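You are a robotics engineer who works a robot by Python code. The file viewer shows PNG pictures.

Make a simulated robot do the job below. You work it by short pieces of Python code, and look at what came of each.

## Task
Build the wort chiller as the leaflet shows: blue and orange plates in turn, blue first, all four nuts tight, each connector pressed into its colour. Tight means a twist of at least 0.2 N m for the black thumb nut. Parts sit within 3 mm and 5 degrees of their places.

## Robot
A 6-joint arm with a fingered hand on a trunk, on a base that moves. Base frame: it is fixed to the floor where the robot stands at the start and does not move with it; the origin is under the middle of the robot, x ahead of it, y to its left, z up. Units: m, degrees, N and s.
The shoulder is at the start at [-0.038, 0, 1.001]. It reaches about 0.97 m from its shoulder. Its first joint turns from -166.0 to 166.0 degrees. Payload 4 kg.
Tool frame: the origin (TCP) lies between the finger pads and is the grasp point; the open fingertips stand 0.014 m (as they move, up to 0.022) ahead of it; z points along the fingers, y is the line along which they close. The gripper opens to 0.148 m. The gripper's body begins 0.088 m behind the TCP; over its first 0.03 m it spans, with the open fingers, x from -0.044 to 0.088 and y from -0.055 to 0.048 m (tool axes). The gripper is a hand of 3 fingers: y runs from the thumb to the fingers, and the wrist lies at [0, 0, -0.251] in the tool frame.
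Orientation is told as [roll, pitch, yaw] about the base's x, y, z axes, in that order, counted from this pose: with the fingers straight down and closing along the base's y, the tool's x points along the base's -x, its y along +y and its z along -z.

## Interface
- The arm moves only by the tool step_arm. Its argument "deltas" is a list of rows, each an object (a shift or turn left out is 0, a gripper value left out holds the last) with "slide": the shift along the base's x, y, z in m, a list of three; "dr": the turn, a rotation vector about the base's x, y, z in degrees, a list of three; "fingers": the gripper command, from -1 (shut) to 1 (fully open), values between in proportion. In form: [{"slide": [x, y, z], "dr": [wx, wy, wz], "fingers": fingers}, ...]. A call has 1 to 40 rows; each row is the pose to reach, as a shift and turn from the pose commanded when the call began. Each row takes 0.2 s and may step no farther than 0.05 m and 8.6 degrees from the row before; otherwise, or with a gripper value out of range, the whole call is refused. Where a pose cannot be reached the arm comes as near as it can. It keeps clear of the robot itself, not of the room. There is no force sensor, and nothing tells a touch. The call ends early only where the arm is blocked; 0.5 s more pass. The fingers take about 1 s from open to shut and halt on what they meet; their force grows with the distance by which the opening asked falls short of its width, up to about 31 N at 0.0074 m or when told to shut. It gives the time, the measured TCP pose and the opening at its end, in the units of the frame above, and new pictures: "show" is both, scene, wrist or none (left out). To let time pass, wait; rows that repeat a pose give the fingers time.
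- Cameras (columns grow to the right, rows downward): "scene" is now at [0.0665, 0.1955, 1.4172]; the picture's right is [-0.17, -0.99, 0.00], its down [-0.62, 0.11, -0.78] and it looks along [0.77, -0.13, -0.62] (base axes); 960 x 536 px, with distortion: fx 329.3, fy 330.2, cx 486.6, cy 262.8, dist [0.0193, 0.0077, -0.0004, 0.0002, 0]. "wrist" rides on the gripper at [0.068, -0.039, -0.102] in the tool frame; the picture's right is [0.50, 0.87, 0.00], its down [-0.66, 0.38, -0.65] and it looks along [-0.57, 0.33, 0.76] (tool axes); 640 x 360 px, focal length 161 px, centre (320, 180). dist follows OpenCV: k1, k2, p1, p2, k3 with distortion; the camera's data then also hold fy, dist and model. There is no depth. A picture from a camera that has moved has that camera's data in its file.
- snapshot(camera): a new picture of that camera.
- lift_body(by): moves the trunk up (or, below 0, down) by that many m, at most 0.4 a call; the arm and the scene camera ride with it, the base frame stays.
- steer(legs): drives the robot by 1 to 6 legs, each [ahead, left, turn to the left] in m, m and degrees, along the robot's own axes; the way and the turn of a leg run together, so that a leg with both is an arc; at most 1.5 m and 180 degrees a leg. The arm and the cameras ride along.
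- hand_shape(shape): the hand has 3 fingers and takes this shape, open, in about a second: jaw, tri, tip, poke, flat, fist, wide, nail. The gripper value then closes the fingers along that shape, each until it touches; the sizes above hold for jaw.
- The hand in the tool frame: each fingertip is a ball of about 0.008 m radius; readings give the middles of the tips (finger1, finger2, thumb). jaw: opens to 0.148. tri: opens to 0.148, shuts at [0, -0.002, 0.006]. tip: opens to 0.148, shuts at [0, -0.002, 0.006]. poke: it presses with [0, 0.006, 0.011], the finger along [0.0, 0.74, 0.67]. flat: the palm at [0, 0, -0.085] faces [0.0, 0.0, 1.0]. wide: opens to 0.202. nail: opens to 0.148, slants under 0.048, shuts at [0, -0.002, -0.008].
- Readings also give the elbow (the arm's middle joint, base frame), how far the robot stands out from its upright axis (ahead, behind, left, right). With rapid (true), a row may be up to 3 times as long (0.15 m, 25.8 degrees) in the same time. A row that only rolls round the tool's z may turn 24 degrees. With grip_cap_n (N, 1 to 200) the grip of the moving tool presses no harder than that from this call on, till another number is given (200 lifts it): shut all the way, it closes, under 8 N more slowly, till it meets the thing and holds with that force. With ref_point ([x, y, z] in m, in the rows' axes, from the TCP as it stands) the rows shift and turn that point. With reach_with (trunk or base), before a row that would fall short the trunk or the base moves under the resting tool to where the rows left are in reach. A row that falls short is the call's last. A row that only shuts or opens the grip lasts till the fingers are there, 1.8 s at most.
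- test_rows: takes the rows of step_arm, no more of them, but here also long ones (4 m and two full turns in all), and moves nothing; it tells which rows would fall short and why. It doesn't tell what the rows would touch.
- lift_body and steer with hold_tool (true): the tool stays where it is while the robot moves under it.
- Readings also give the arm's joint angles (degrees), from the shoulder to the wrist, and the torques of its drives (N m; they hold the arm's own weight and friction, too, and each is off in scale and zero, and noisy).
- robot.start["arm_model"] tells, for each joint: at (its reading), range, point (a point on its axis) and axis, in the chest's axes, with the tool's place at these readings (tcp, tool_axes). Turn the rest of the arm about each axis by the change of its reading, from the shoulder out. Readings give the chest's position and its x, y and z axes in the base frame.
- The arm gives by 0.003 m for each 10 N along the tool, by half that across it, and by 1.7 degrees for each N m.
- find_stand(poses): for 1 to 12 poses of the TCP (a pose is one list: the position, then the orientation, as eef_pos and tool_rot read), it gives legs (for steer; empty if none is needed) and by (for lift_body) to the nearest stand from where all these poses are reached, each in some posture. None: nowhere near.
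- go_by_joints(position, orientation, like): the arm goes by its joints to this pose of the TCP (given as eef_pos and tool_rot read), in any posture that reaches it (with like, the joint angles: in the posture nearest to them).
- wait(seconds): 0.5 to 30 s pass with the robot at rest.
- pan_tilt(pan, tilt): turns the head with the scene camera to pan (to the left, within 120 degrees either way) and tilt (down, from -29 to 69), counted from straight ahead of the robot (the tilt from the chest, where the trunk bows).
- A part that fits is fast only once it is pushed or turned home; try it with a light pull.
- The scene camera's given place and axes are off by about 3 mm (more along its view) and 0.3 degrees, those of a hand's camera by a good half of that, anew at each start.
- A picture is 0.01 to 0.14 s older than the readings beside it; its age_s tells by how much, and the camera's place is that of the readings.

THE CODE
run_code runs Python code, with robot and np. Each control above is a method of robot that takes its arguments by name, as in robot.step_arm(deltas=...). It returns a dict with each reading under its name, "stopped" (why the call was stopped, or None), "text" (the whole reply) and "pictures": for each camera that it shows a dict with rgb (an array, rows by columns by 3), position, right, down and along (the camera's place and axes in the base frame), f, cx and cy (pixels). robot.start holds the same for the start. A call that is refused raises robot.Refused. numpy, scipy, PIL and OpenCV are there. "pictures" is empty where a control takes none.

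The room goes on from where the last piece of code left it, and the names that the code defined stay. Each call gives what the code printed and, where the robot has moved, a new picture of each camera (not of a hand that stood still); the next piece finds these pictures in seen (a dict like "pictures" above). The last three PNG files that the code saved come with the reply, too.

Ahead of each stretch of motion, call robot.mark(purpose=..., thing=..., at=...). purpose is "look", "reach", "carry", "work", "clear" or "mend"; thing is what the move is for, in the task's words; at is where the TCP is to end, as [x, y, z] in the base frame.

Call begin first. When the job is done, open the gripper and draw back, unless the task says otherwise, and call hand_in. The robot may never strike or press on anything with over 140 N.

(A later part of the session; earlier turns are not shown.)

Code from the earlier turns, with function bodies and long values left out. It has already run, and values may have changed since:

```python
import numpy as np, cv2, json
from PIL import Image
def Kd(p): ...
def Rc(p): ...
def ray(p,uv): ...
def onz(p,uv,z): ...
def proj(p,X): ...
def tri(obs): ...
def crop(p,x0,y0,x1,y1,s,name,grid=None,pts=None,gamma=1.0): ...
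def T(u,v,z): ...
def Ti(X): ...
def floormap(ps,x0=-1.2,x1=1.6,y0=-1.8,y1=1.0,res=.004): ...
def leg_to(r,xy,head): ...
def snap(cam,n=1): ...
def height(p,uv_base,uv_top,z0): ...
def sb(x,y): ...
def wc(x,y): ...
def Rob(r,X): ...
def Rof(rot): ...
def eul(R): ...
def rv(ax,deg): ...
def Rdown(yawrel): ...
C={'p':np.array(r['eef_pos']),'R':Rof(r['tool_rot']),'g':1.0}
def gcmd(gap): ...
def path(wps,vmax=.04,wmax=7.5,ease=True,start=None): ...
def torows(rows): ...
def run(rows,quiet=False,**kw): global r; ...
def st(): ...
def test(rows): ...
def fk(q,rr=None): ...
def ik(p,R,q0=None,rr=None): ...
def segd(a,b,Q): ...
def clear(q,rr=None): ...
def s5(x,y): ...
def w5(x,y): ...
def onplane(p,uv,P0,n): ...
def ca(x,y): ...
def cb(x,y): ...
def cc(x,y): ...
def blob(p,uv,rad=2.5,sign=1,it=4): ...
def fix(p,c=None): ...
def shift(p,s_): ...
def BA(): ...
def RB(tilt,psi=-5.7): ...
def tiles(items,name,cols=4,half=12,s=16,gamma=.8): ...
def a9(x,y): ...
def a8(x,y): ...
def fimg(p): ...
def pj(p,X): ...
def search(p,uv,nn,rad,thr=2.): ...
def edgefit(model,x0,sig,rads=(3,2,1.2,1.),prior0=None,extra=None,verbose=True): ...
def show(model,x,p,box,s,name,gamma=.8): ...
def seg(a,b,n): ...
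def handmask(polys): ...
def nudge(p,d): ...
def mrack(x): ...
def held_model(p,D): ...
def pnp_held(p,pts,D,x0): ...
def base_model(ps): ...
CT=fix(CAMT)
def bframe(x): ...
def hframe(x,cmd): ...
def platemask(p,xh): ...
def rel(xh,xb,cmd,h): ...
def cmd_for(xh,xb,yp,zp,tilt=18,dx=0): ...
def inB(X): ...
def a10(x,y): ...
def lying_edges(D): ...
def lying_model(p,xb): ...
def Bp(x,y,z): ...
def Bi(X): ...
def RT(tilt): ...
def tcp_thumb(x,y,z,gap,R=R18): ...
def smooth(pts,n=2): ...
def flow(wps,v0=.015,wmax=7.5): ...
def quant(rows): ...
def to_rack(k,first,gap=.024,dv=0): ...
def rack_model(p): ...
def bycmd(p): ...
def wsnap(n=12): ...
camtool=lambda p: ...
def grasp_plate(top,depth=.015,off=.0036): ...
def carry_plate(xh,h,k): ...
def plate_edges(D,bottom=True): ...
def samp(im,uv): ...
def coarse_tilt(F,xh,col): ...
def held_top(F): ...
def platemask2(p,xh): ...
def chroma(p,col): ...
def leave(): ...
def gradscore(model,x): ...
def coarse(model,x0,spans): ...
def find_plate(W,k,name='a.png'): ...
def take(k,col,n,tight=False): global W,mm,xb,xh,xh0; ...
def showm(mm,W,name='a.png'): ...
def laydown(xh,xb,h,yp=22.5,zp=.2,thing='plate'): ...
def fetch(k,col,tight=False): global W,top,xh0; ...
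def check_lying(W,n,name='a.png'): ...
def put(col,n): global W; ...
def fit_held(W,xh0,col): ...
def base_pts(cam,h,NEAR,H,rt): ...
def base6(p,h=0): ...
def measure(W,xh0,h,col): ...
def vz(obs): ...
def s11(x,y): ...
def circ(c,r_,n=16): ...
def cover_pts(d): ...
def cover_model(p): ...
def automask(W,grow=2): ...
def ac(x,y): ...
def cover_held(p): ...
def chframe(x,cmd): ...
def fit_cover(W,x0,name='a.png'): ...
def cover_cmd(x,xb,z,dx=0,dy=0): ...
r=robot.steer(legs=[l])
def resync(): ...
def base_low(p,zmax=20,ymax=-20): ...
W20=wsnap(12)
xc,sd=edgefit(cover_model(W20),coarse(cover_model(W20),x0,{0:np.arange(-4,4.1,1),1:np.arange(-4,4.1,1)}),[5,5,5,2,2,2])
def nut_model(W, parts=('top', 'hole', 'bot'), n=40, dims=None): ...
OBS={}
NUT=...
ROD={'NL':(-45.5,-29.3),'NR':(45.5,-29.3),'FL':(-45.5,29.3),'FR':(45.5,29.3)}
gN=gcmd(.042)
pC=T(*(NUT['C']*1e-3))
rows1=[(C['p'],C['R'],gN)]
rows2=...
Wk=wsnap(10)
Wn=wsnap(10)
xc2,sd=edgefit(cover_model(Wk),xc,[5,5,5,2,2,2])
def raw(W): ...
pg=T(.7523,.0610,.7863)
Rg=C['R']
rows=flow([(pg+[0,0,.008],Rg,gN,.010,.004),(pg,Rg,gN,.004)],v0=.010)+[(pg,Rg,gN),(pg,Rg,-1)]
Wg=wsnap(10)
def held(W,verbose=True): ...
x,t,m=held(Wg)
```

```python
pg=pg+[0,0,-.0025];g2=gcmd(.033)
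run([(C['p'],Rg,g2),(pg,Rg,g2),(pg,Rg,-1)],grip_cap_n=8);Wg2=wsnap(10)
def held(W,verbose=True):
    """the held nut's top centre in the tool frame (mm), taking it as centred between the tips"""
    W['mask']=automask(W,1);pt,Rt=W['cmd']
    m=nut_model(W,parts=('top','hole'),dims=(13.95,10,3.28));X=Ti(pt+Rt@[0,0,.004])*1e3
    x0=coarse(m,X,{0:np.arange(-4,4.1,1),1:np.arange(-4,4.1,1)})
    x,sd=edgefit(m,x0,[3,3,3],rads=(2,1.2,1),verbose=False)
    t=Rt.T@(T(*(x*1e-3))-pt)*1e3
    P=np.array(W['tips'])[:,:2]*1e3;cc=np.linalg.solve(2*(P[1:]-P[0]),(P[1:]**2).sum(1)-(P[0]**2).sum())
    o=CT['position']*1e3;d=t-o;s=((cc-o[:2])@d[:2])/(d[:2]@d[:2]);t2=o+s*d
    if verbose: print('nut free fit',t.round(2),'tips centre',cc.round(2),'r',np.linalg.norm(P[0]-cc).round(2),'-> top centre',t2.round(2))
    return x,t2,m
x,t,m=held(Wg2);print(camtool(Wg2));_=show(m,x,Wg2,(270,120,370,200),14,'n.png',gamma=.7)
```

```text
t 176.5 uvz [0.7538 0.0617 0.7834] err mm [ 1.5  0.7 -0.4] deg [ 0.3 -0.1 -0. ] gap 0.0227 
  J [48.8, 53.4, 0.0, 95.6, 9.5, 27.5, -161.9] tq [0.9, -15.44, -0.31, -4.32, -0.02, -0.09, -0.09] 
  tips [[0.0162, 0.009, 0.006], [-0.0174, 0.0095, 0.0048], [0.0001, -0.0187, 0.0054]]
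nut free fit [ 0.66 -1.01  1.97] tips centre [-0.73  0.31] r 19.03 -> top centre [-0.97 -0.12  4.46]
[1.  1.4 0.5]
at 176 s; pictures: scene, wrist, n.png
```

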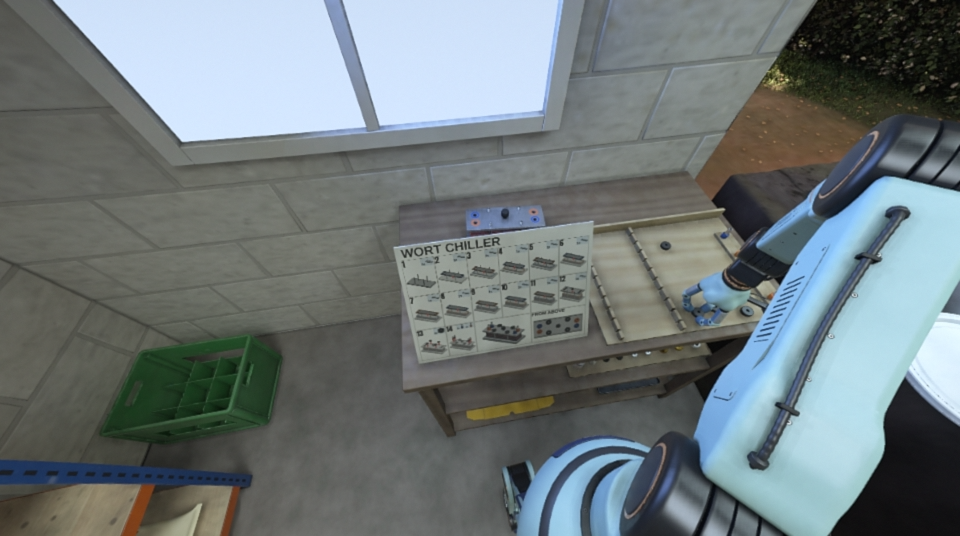

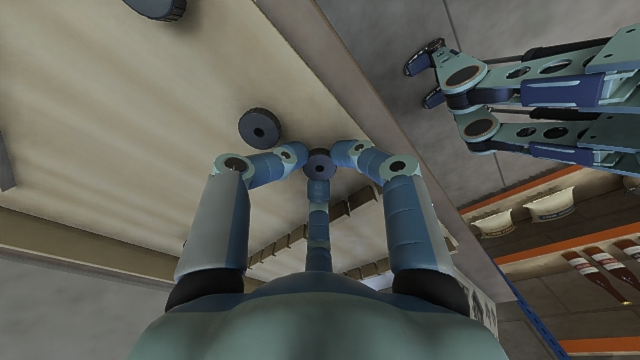

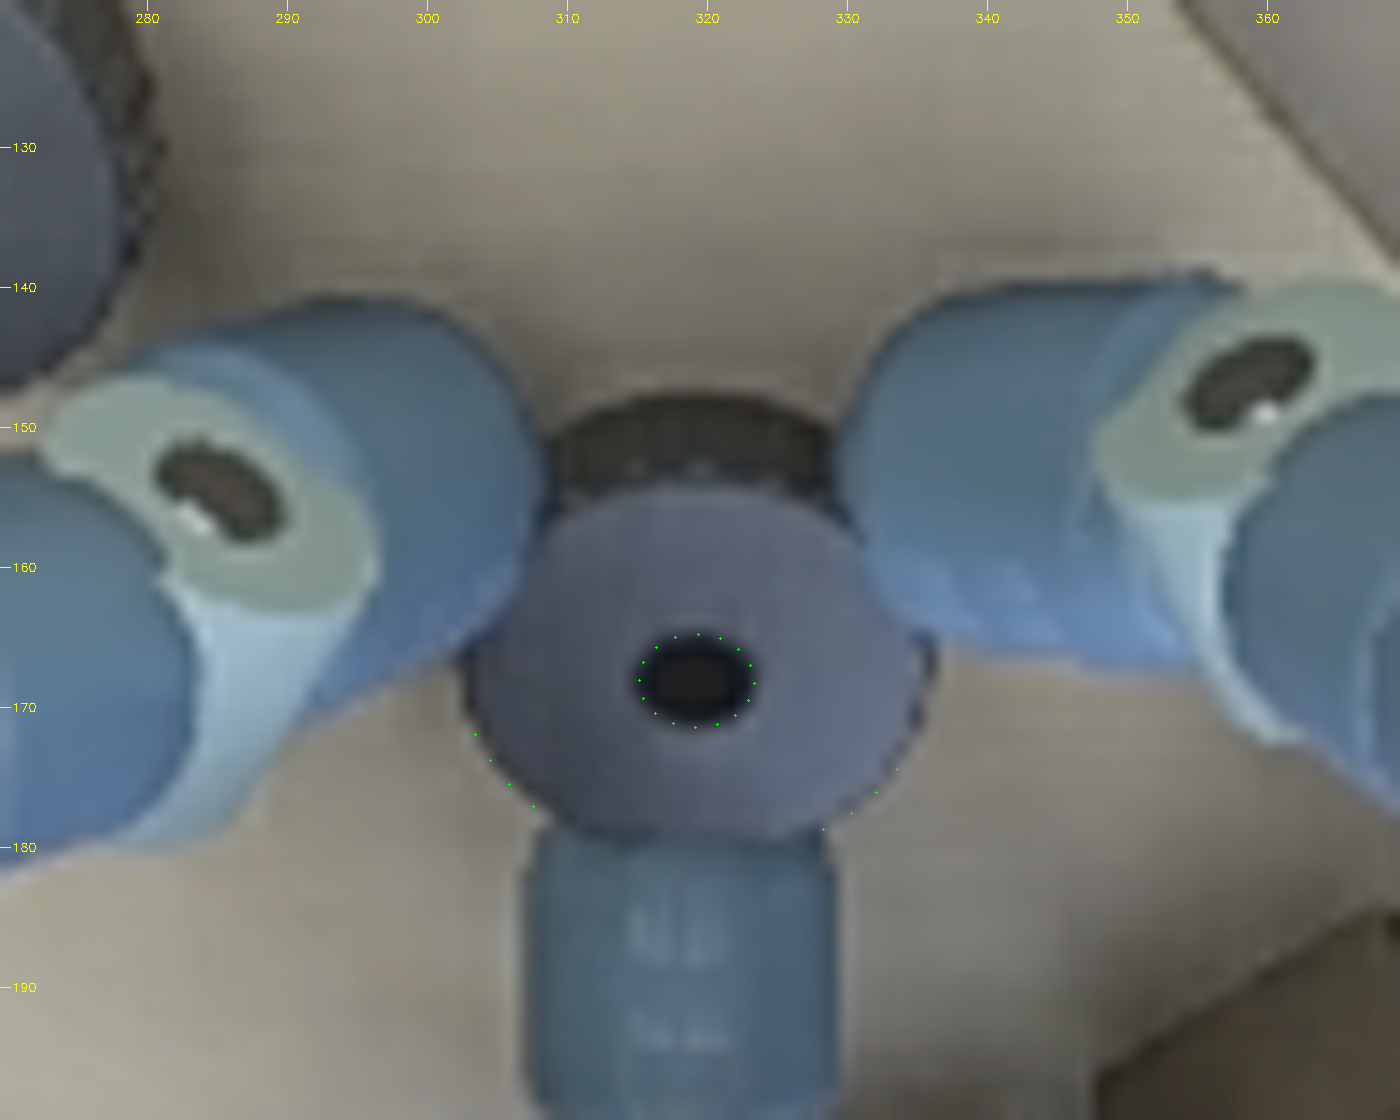

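```python
pr=Bp(-45.5,-29.3,66.5);hovr=pr+[0,0,.014+.012]
robot.mark(purpose='carry',thing='black thumb nut',at=list(hovr))
run(flow([(pg+[0,0,.03],Rg,-1,.012)],v0=.006));Wl=wsnap(8)
x,t,m=held(Wl)
if abs(t[2]-4.4)<1.5:
    rows=flow([(pg+[0,0,.085],Rdown(17),-1,.035,.03),(T(.60,.32,.925),Rdown(52),-1,.048,.12),(hovr+[0.0,0,.045],Rdown(83),-1,.035,.04),(hovr,Rdown(83),-1,.008)],v0=.018)
    print(len(rows),test(rows));q=r['joint angles'];o=[]
    for x_ in rows: q,e=ik(x_[0],x_[1],q);o.append((clear(q).min(),q[6]))
    print(np.min(o,0))
    assert np.min(o,0)[1]>-171
    run(rows);Wh=wsnap(12);x,t,m=held(Wh);crop(Wh,120,0,520,270,4,'n.png',grid=20,gamma=.8)
```

```text
t 177.7 uvz [0.7524 0.0603 0.8139] err mm [ 0.1 -0.7  0.1] deg [ 0.3 -0.1 -0. ] gap 0.0224 
  J [49.1, 49.5, 0.0, 97.2, 8.9, 29.7, -161.5] tq [0.75, -15.05, -0.32, -4.69, -0.04, -0.01, -0.04] 
  tips [[0.0162, 0.009, 0.006], [-0.0174, 0.0095, 0.0048], [0.0001, -0.0187, 0.0054]]
nut free fit [-0.85 -0.18  4.27] tips centre [-0.73  0.31] r 19.03 -> top centre [-0.97 -0.12  4.45]
20 every row is in reach

[   0.145  -165.9504]
t 182.2 uvz [0.2722 0.4012 0.8653] err mm [-0.6  0.4  0.2] deg [-0.1 -0.1  0.1] gap 0.0215 
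  J [-6.4, 64.5, 0.0, 47.7, -0.6, 62.2, -166.1] tq [-0.56, -18.97, -0.33, -6.5, -0.07, -0.16, -0.07] 
  tips [[0.0162, 0.009, 0.006], [-0.0164, 0.0087, 0.0051], [0.0008, -0.0186, 0.0062]]
nut free fit [ 0.36 -0.87  2.84] tips centre [-0.02 -0.05] r 18.57 -> top centre [-0.28 -0.53  3.81]
at 182 s; pictures: scene, wrist, n.png
```

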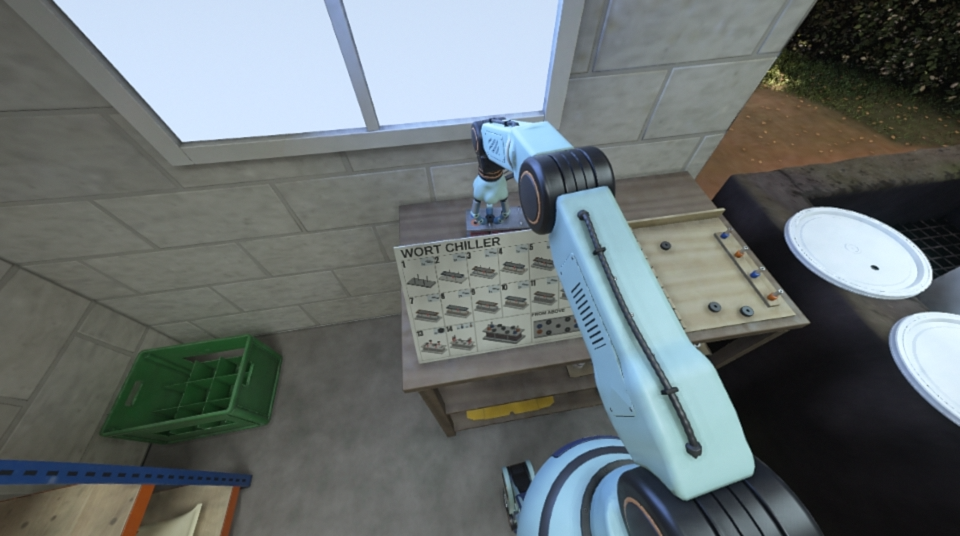

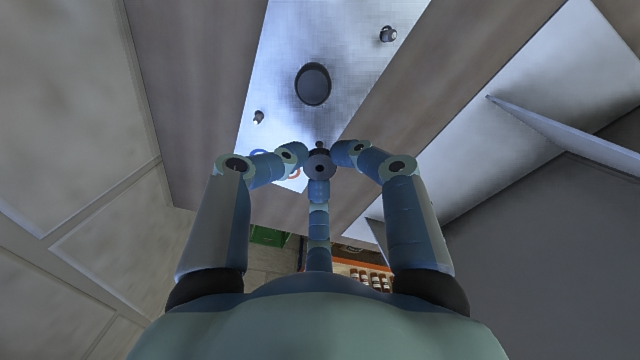

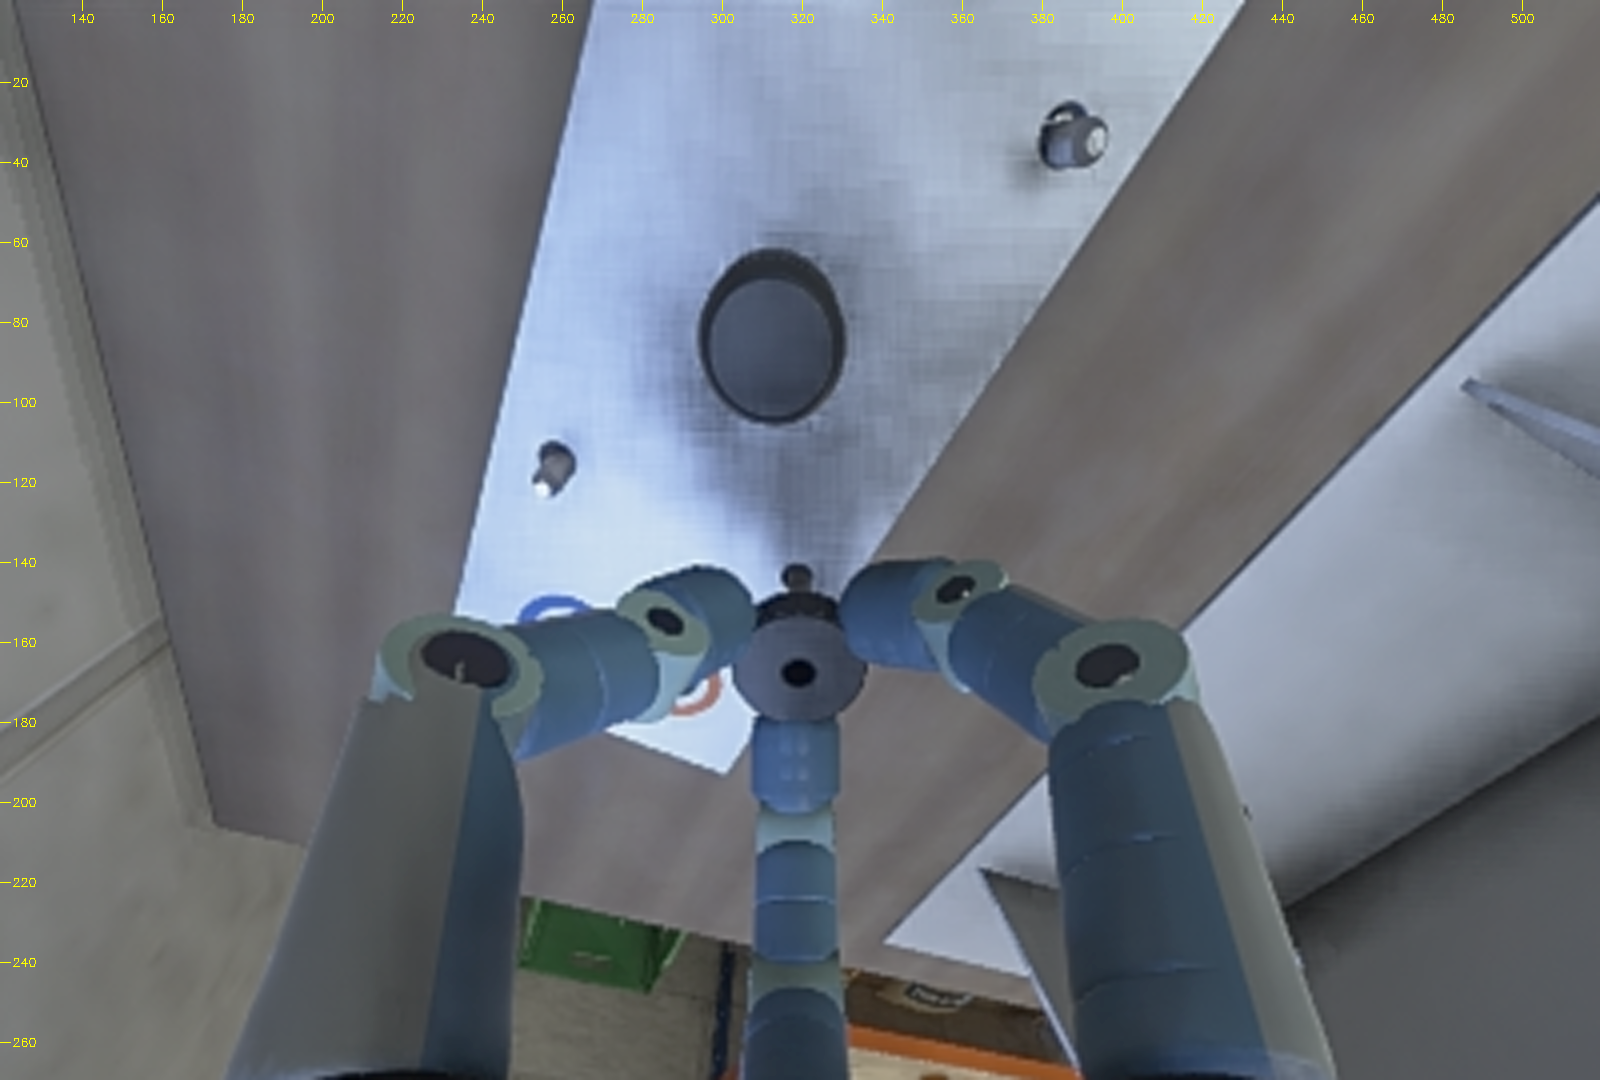

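```python
def coverfit(W,x0=None,span=4,verbose=True):
    if 'mask' not in W: W['mask']=automask(W,2)
    x0=np.array(xc2 if x0 is None else x0,float);m=cover_model(W)
    x1=coarse(m,x0,{0:np.arange(-span,span+.1,1),1:np.arange(-span,span+.1,1)})
    x,sd=edgefit(m,x1,[5,5,3,.4,.4,.6],verbose=False)
    if verbose: print('cover',x.round(2),sd.round(2))
    return x
Wh['mask']=automask(Wh,2);xh=coverfit(Wh)
def incover(W,x):
    c,R=bframe(x);q=dict(W);q['position']=R.T@(W['position']-c);q['right'],q['down'],q['along']=(R.T@Rc(W)).T;return q
Qk,Qh=incover(Wk,xc2),incover(Wh,xh)
ims=[]
for Q_ in (Qk,Qh):
    row=[]
    for k,(x_,y_) in ROD.items():
        uv=pj(Q_,np.array([x_,y_,8])*1e-3)[0];u0,v0=int(np.clip(uv[0]-15,0,600)),int(np.clip(uv[1]-15,0,300))
        row.append(crop(Q_,u0,v0,u0+30,v0+30,15,None,grid=5,gamma=.8,pts=pj(Q_,np.array([[x_,y_,0],[x_,y_,13.5]])*1e-3)))
    ims.append(np.hstack(row))
Image.fromarray(np.vstack(ims)).save('n.png');_=show(cover_model(Wh),xh,Wh,(200,0,460,210),6,'m.png')
```

```text
cover [322.17 427.27 824.04  -0.59   0.31  -5.77] [0.09 0.07 0.12 0.27 0.14 0.06]
at 182 s; pictures: n.png, m.png
```

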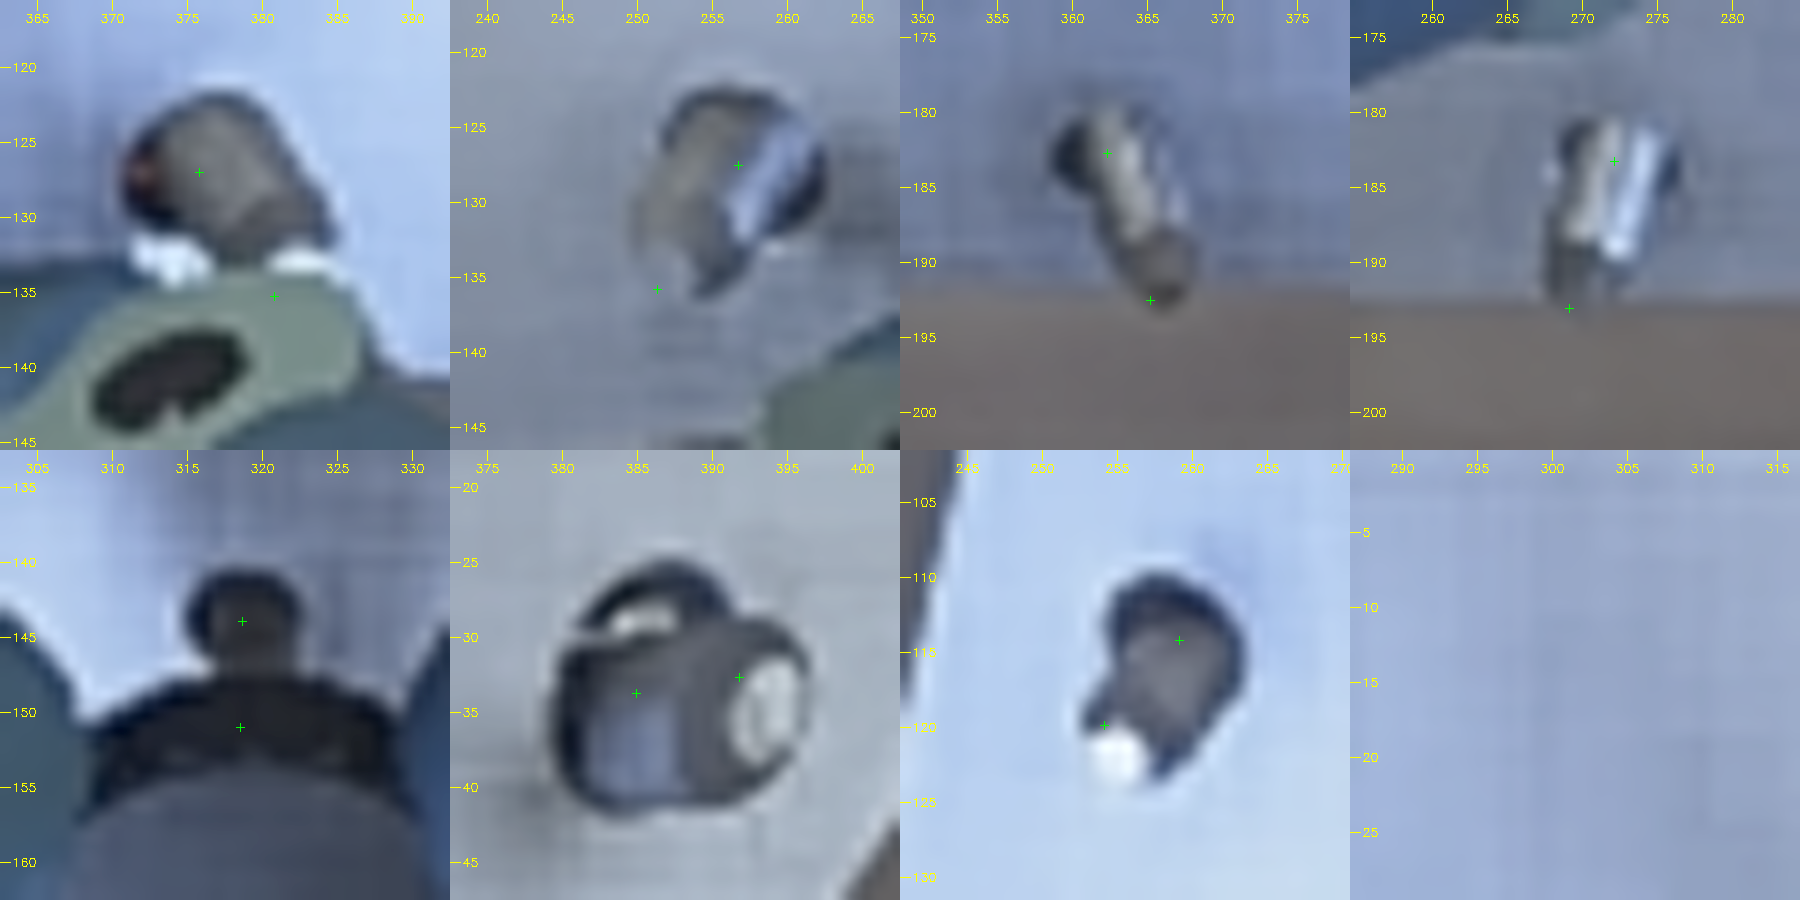

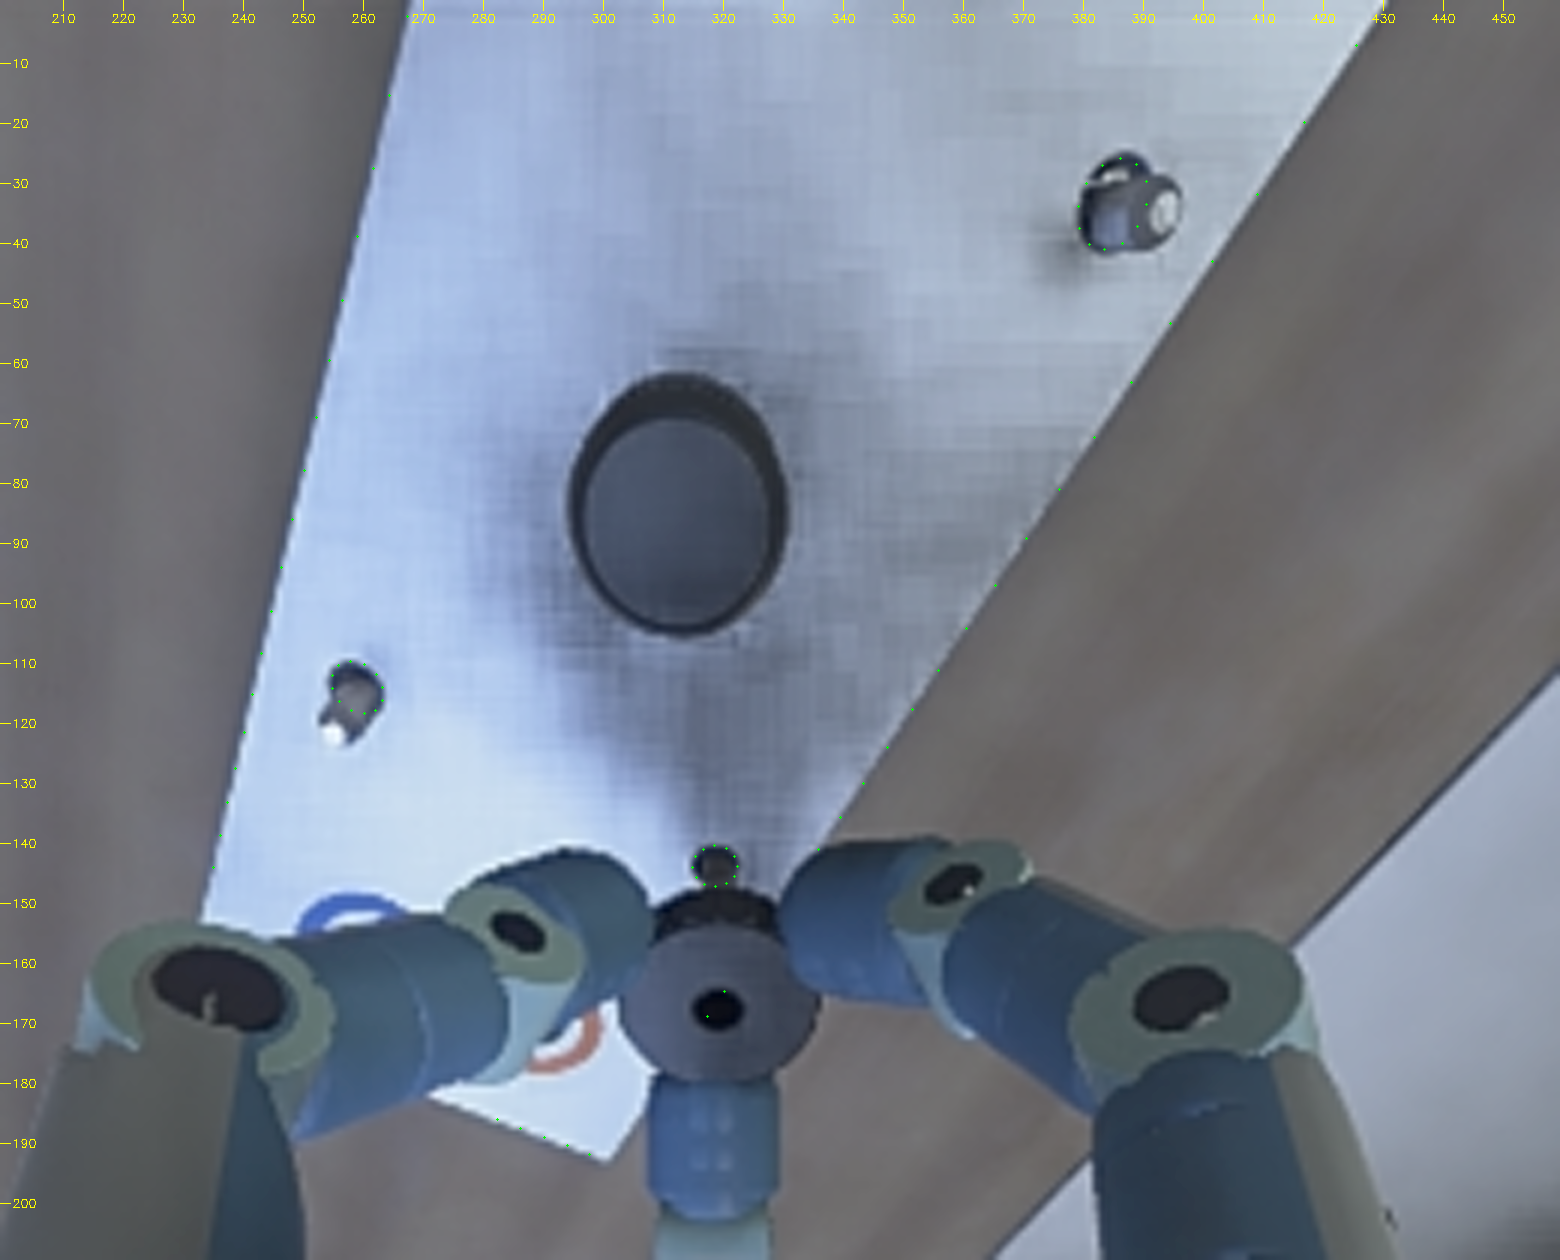

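```python
Q20=incover(W20,xc)
for k,obs in {'NR':[(Qk,(252.3,134.3)),(Qh,(393.4,35.0))],'FL':[(Qk,(365.8,191.5)),(Qh,(255.1,122.1))]}.items():
    X,e=tri(obs);print(k,(X*1e3).round(2),e)
for h in (12.5,13,13.5):
    print(h,'NL',(onz(Q20,(382,133.6),h*1e-3)*1e3).round(2),'FR',(onz(Qk,(269.8,191.6),h*1e-3)*1e3).round(2))
c,R_=bframe(xh)
for nm,xy in [('NL',(-46.4,-29.8))]:
    X=c+R_@np.array([*xy,13.2])*1e-3;print(Ti(X)*1e3,'cmd',Ti(C['p'])*1e3,'nut centre',Ti(C['p']+C['R']@t*1e-3)*1e3,camtool(Wh))
```

```text
NR [ 44.77 -30.66  13.79] [array([-0.6, -0.1]), array([-0.7,  0.6])]
FL [-46.28  28.04  13.69] [array([0.5, 0.2]), array([ 0.3, -0.6])]
12.5 NL [-46.34 -29.93  12.5 ] FR [44.87 28.33 12.5 ]
13 NL [-46.13 -30.17  13.  ] FR [44.65 27.8  13.  ]
13.5 NL [-45.92 -30.41  13.5 ] FR [44.43 27.28 13.5 ]
[273.0989 402.4206 837.7907] cmd [272.7521 400.8415 865.0603] nut centre [272.5402 401.3967 861.249 ] [-0.6  0.5  0.6]
at 182 s; pictures: none, as the robot has not moved
```

```python
RODC={k:np.array([x_-.65,y_-1.1]) for k,(x_,y_) in ROD.items()}
ax=np.array([273.2,401.6]);Rr=C['R']
P=lambda z:T(ax[0]*1e-3,ax[1]*1e-3,z*1e-3)
robot.mark(purpose='carry',thing='black thumb nut',at=list(P(847)))
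run([(P(z),Rr,-1) for z in (860,855,851.5,849,847)])
def state(n=10,name=None,rod=None):
    W=wsnap(n);x,t,m=held(W,False);W['mask']=automask(W,2);xv=coverfit(W,verbose=False);c,R_=bframe(xv);pt,Rt=W['cmd']
    N=R_.T@(pt+Rt@t*1e-3-c)*1e3;Tc=R_.T@(pt-c)*1e3
    print('cover(cmd)',xv.round(2),'| nut in tool',t.round(2),'| nut top in cover',N.round(2),'| tcp in cover',Tc.round(2),'| cam err',camtool(W))
    if name: crop(W,260,110,380,210,12,name,grid=10,gamma=.7)
    return W,xv,N,t
W1,xv,N,t=state(name='n.png')
```

```text
t 183.6 uvz [0.2734 0.4017 0.8463] err mm [ 0.2  0.1 -0.7] deg [0.  0.  0.1] gap 0.0215 
  J [-6.3, 66.5, 0.0, 46.9, -0.6, 61.0, -166.2] tq [-0.41, -19.29, -0.36, -6.62, -0.09, -0.17, -0.08] 
  tips [[0.0162, 0.009, 0.006], [-0.0164, 0.0087, 0.0051], [0.0008, -0.0186, 0.0062]]
cover(cmd) [321.29 427.29 824.98  -0.54   0.36  -5.8 ] | nut in tool [-0.22 -0.41  3.48] | nut top in cover [-45.57 -30.17  17.97] | tcp in cover [-45.38 -30.62  21.45] | cam err [ 0.2  0.7 -0.2]
at 184 s; pictures: scene, wrist, n.png
```

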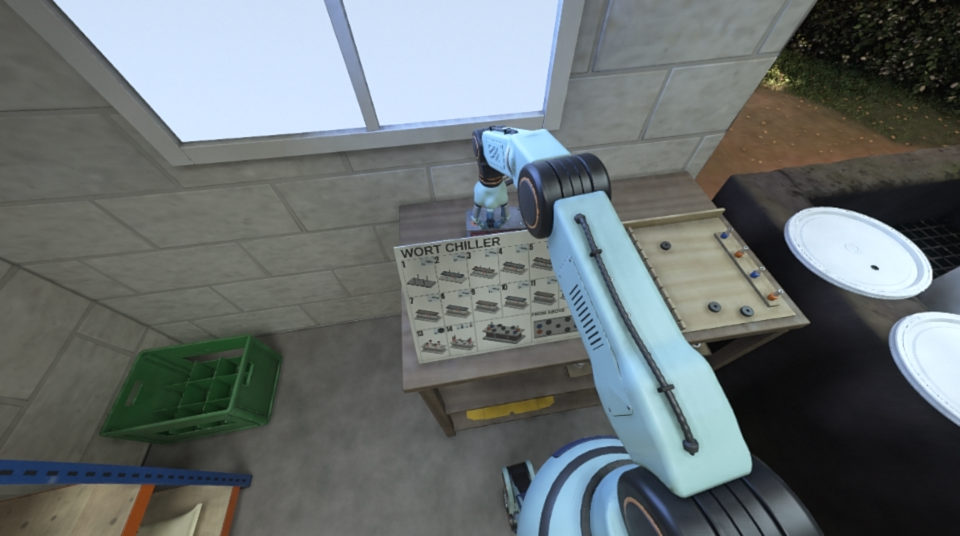

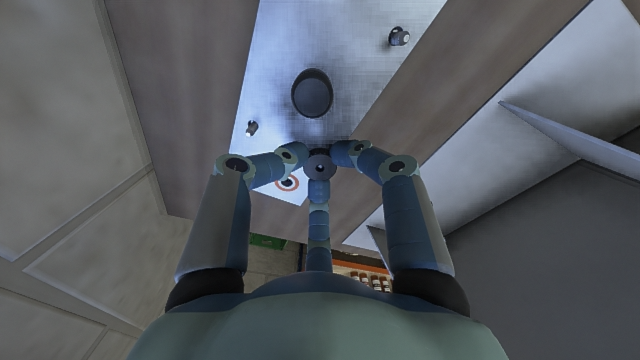

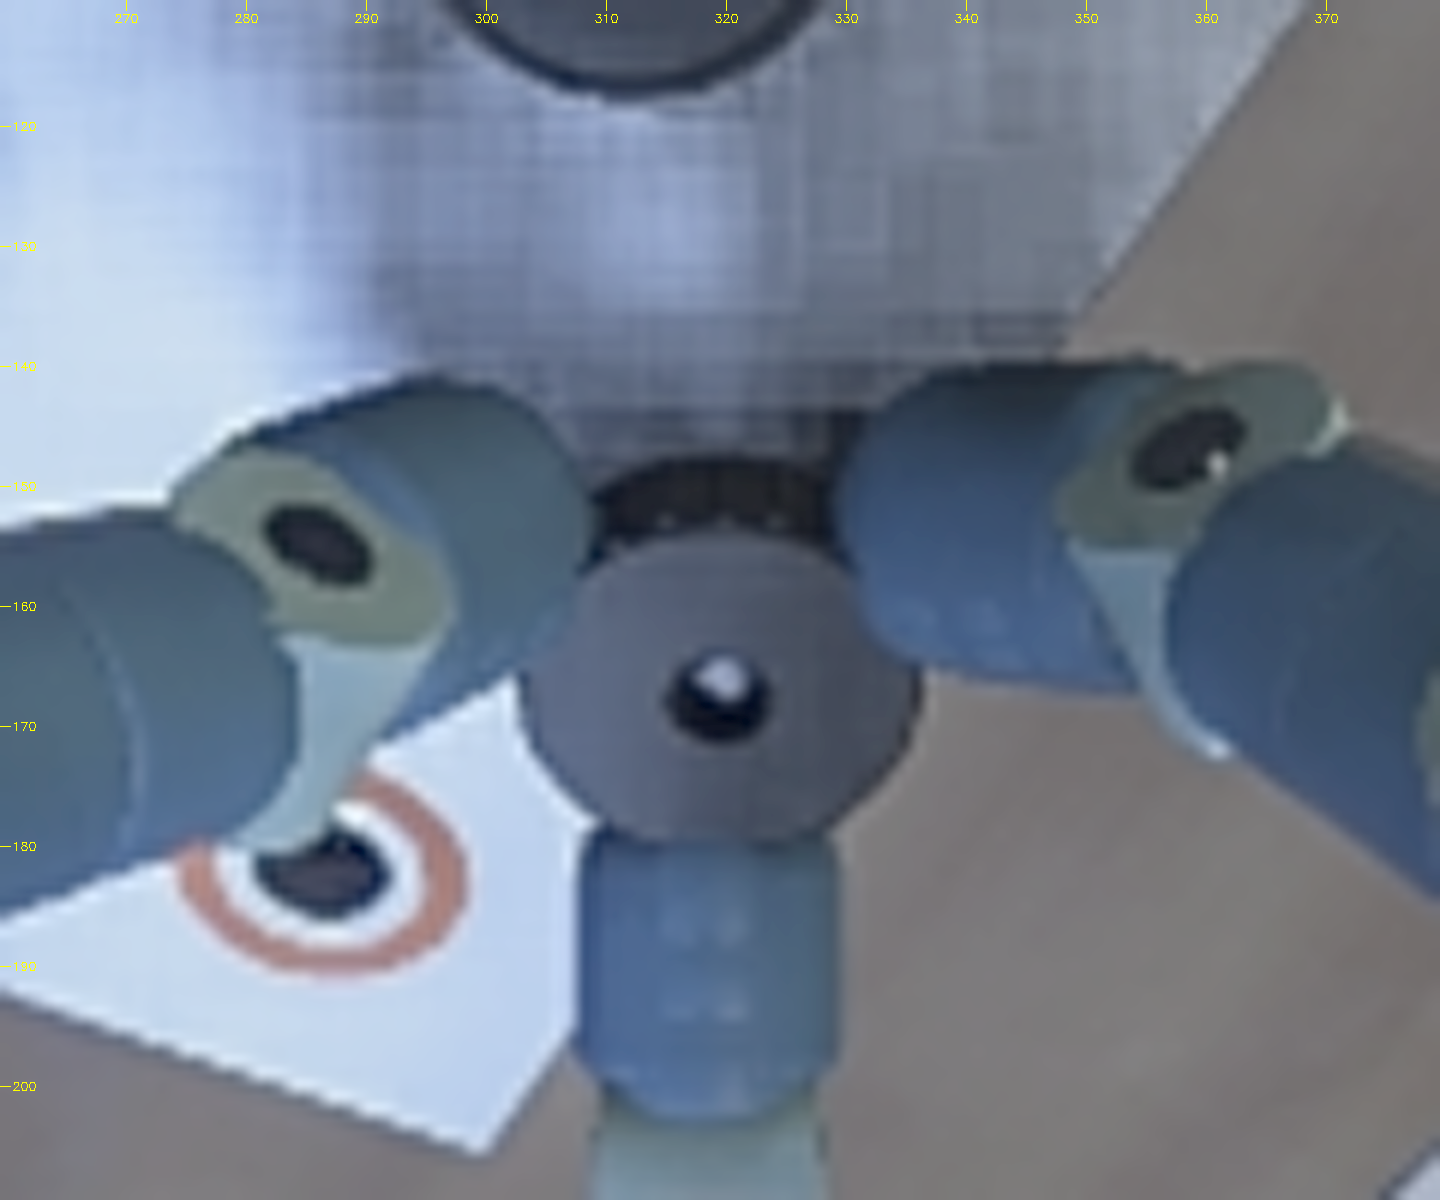

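```python
robot.mark(purpose='carry',thing='black thumb nut',at=list(P(843.5)))
run([(P(z),Rr,-1) for z in (845,843.5)])
W2_,xv,N,t=state(name='n.png')
```

```text
t 184.3 uvz [0.2724 0.4013 0.8438] err mm [-0.8 -0.3  0.3] deg [0.  0.  0.1] gap 0.0221 
  J [-6.3, 66.7, 0.0, 46.8, -0.7, 60.8, -166.2] tq [-0.47, -17.55, -0.33, -5.84, -0.08, -0.2, -0.09] 
  tips [[0.0162, 0.0092, 0.0054], [-0.0169, 0.0087, 0.0061], [-0.0005, -0.0166, 0.0045]]
cover(cmd) [321.53 427.44 823.95  -0.81   0.36  -5.7 ] | nut in tool [-0.99  0.17  3.84] | nut top in cover [-46.6  -30.88  14.99] | tcp in cover [-45.64 -30.79  18.83] | cam err [ 0.7 -0.1  0.2]
at 184 s; pictures: scene, wrist, n.png
```

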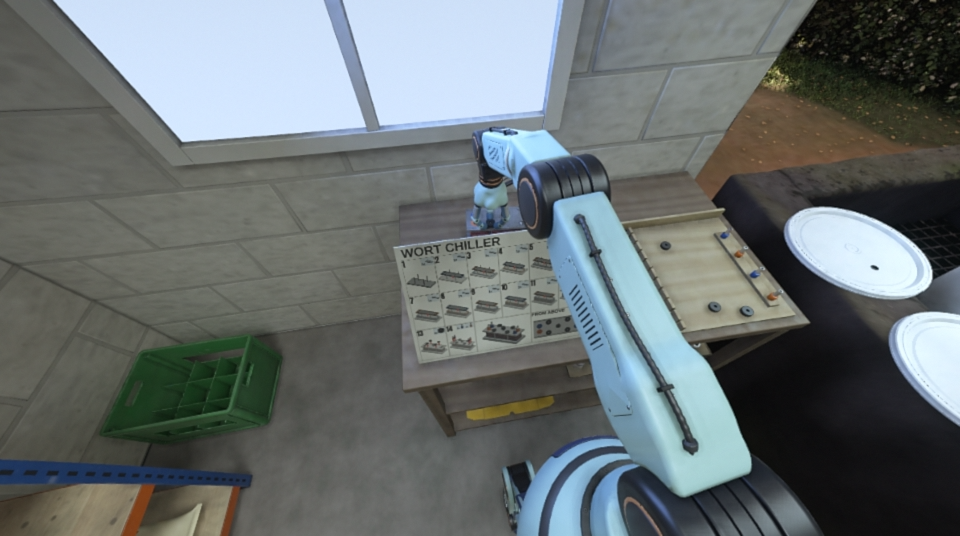

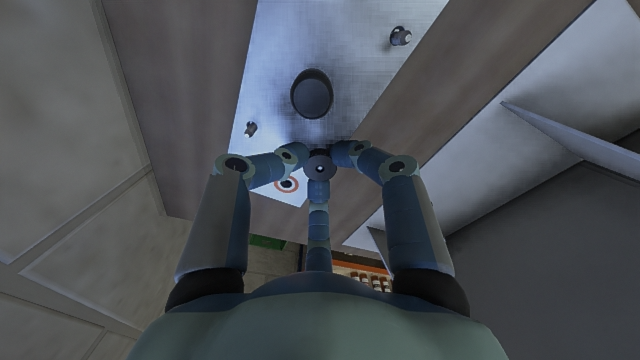

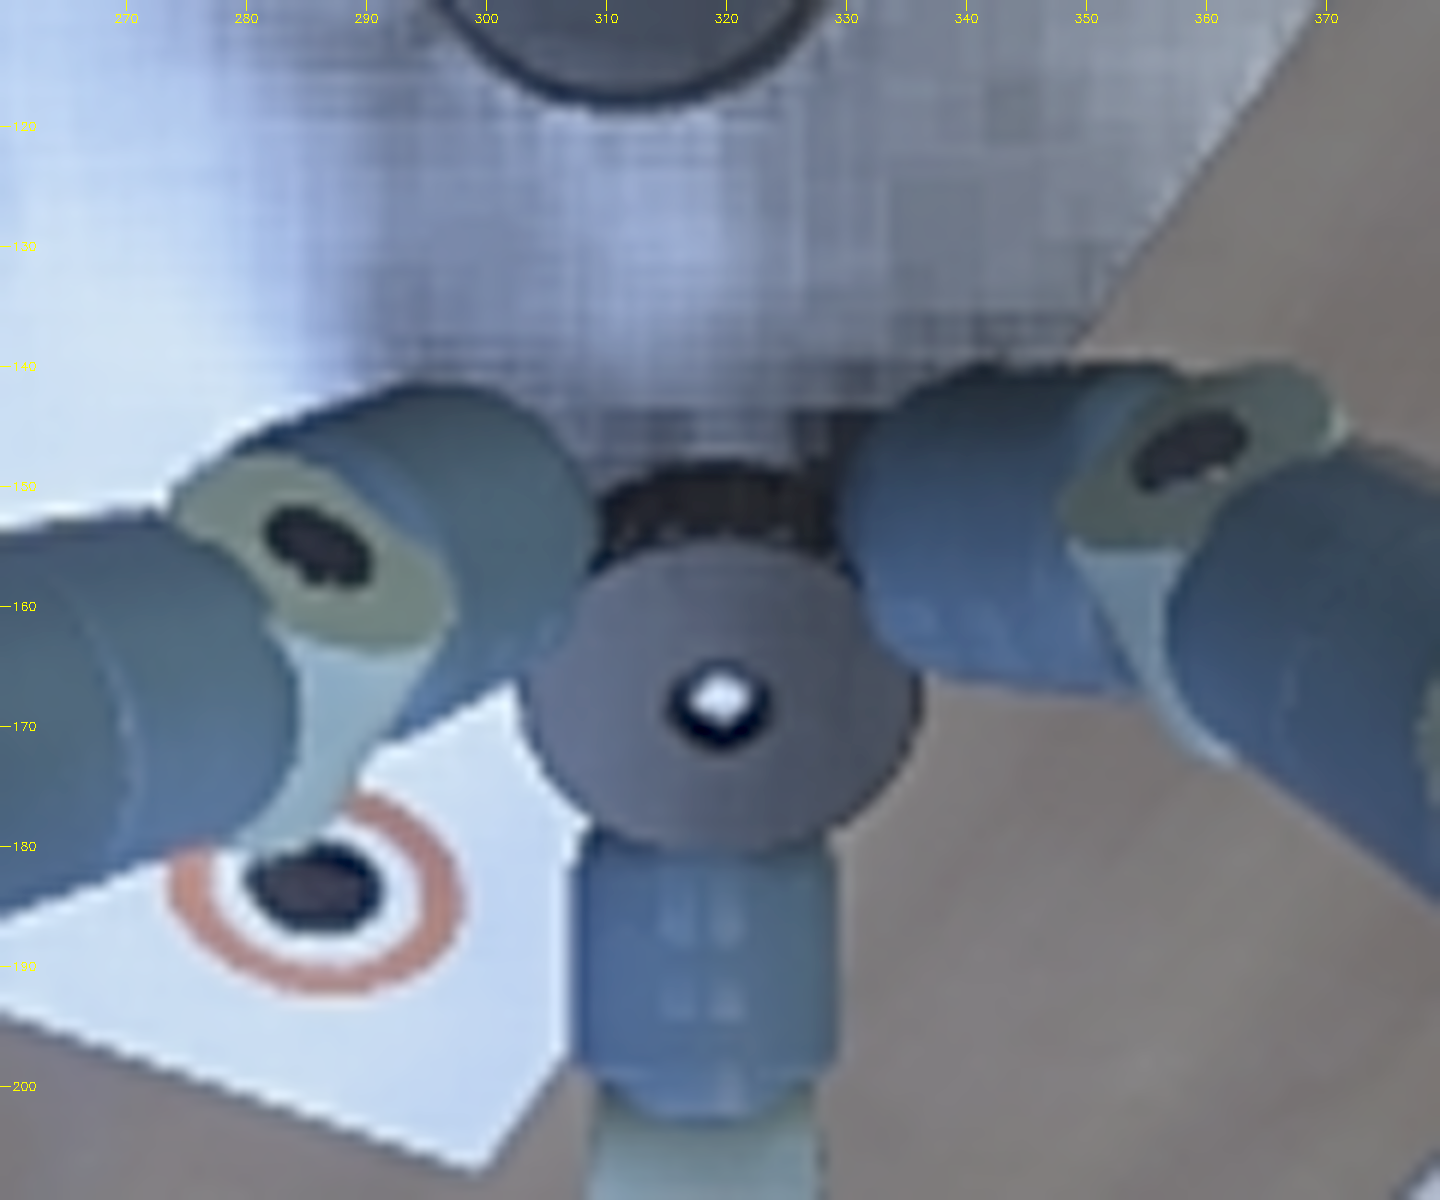

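```python
def roll(deg,g=None,p=None,R=None,step=23.9):
    """rows that only roll round the tool's z; positive is clockwise from above"""
    p=C['p'] if p is None else p;R=C['R'] if R is None else R;g=C['g'] if g is None else g
    n=int(np.ceil(abs(deg)/step));return [(p,R@rv([0,0,1],deg*(i+1)/n),g) for i in range(n)]
robot.mark(purpose='work',thing='black thumb nut',at=list(C['p']))
rows=roll(333);print(test(rows))
run(rows)
W3_,xv,N,t=state(name='n.png')
```

```text
would fall short: row 8, 9, 10, 11, 12, 13, 14 (row 8: joint 6 at its end (1 is at the shoulder); short by 0.001 m and 163.0 degrees; another posture of the arm reaches the last pose; with reach_with the robot looks for a place from which the rows are in reach)

t 187.6 uvz [0.2735 0.4022 0.8431] err mm [ 0.3  0.6 -0.4] deg [-0.2  0.2  0.3] gap 0.0247 
  J [-6.3, 66.8, 0.0, 46.8, -0.5, 60.9, 166.4] tq [-0.56, -18.91, -0.34, -6.68, 0.0, -0.21, -0.03] 
  tips [[0.0153, 0.0086, 0.005], [-0.0168, 0.0088, 0.0046], [-0.0001, -0.0179, 0.0049]]
cover(cmd) [321.67 427.19 826.21   0.44  -0.19  -5.91] | nut in tool [-1.05 -0.22  1.8 ] | nut top in cover [-46.57 -30.58  15.88] | tcp in cover [-45.52 -30.3   17.67] | cam err [ 0.4 -0.7  1.4]
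at 188 s; pictures: scene, wrist, n.png
```

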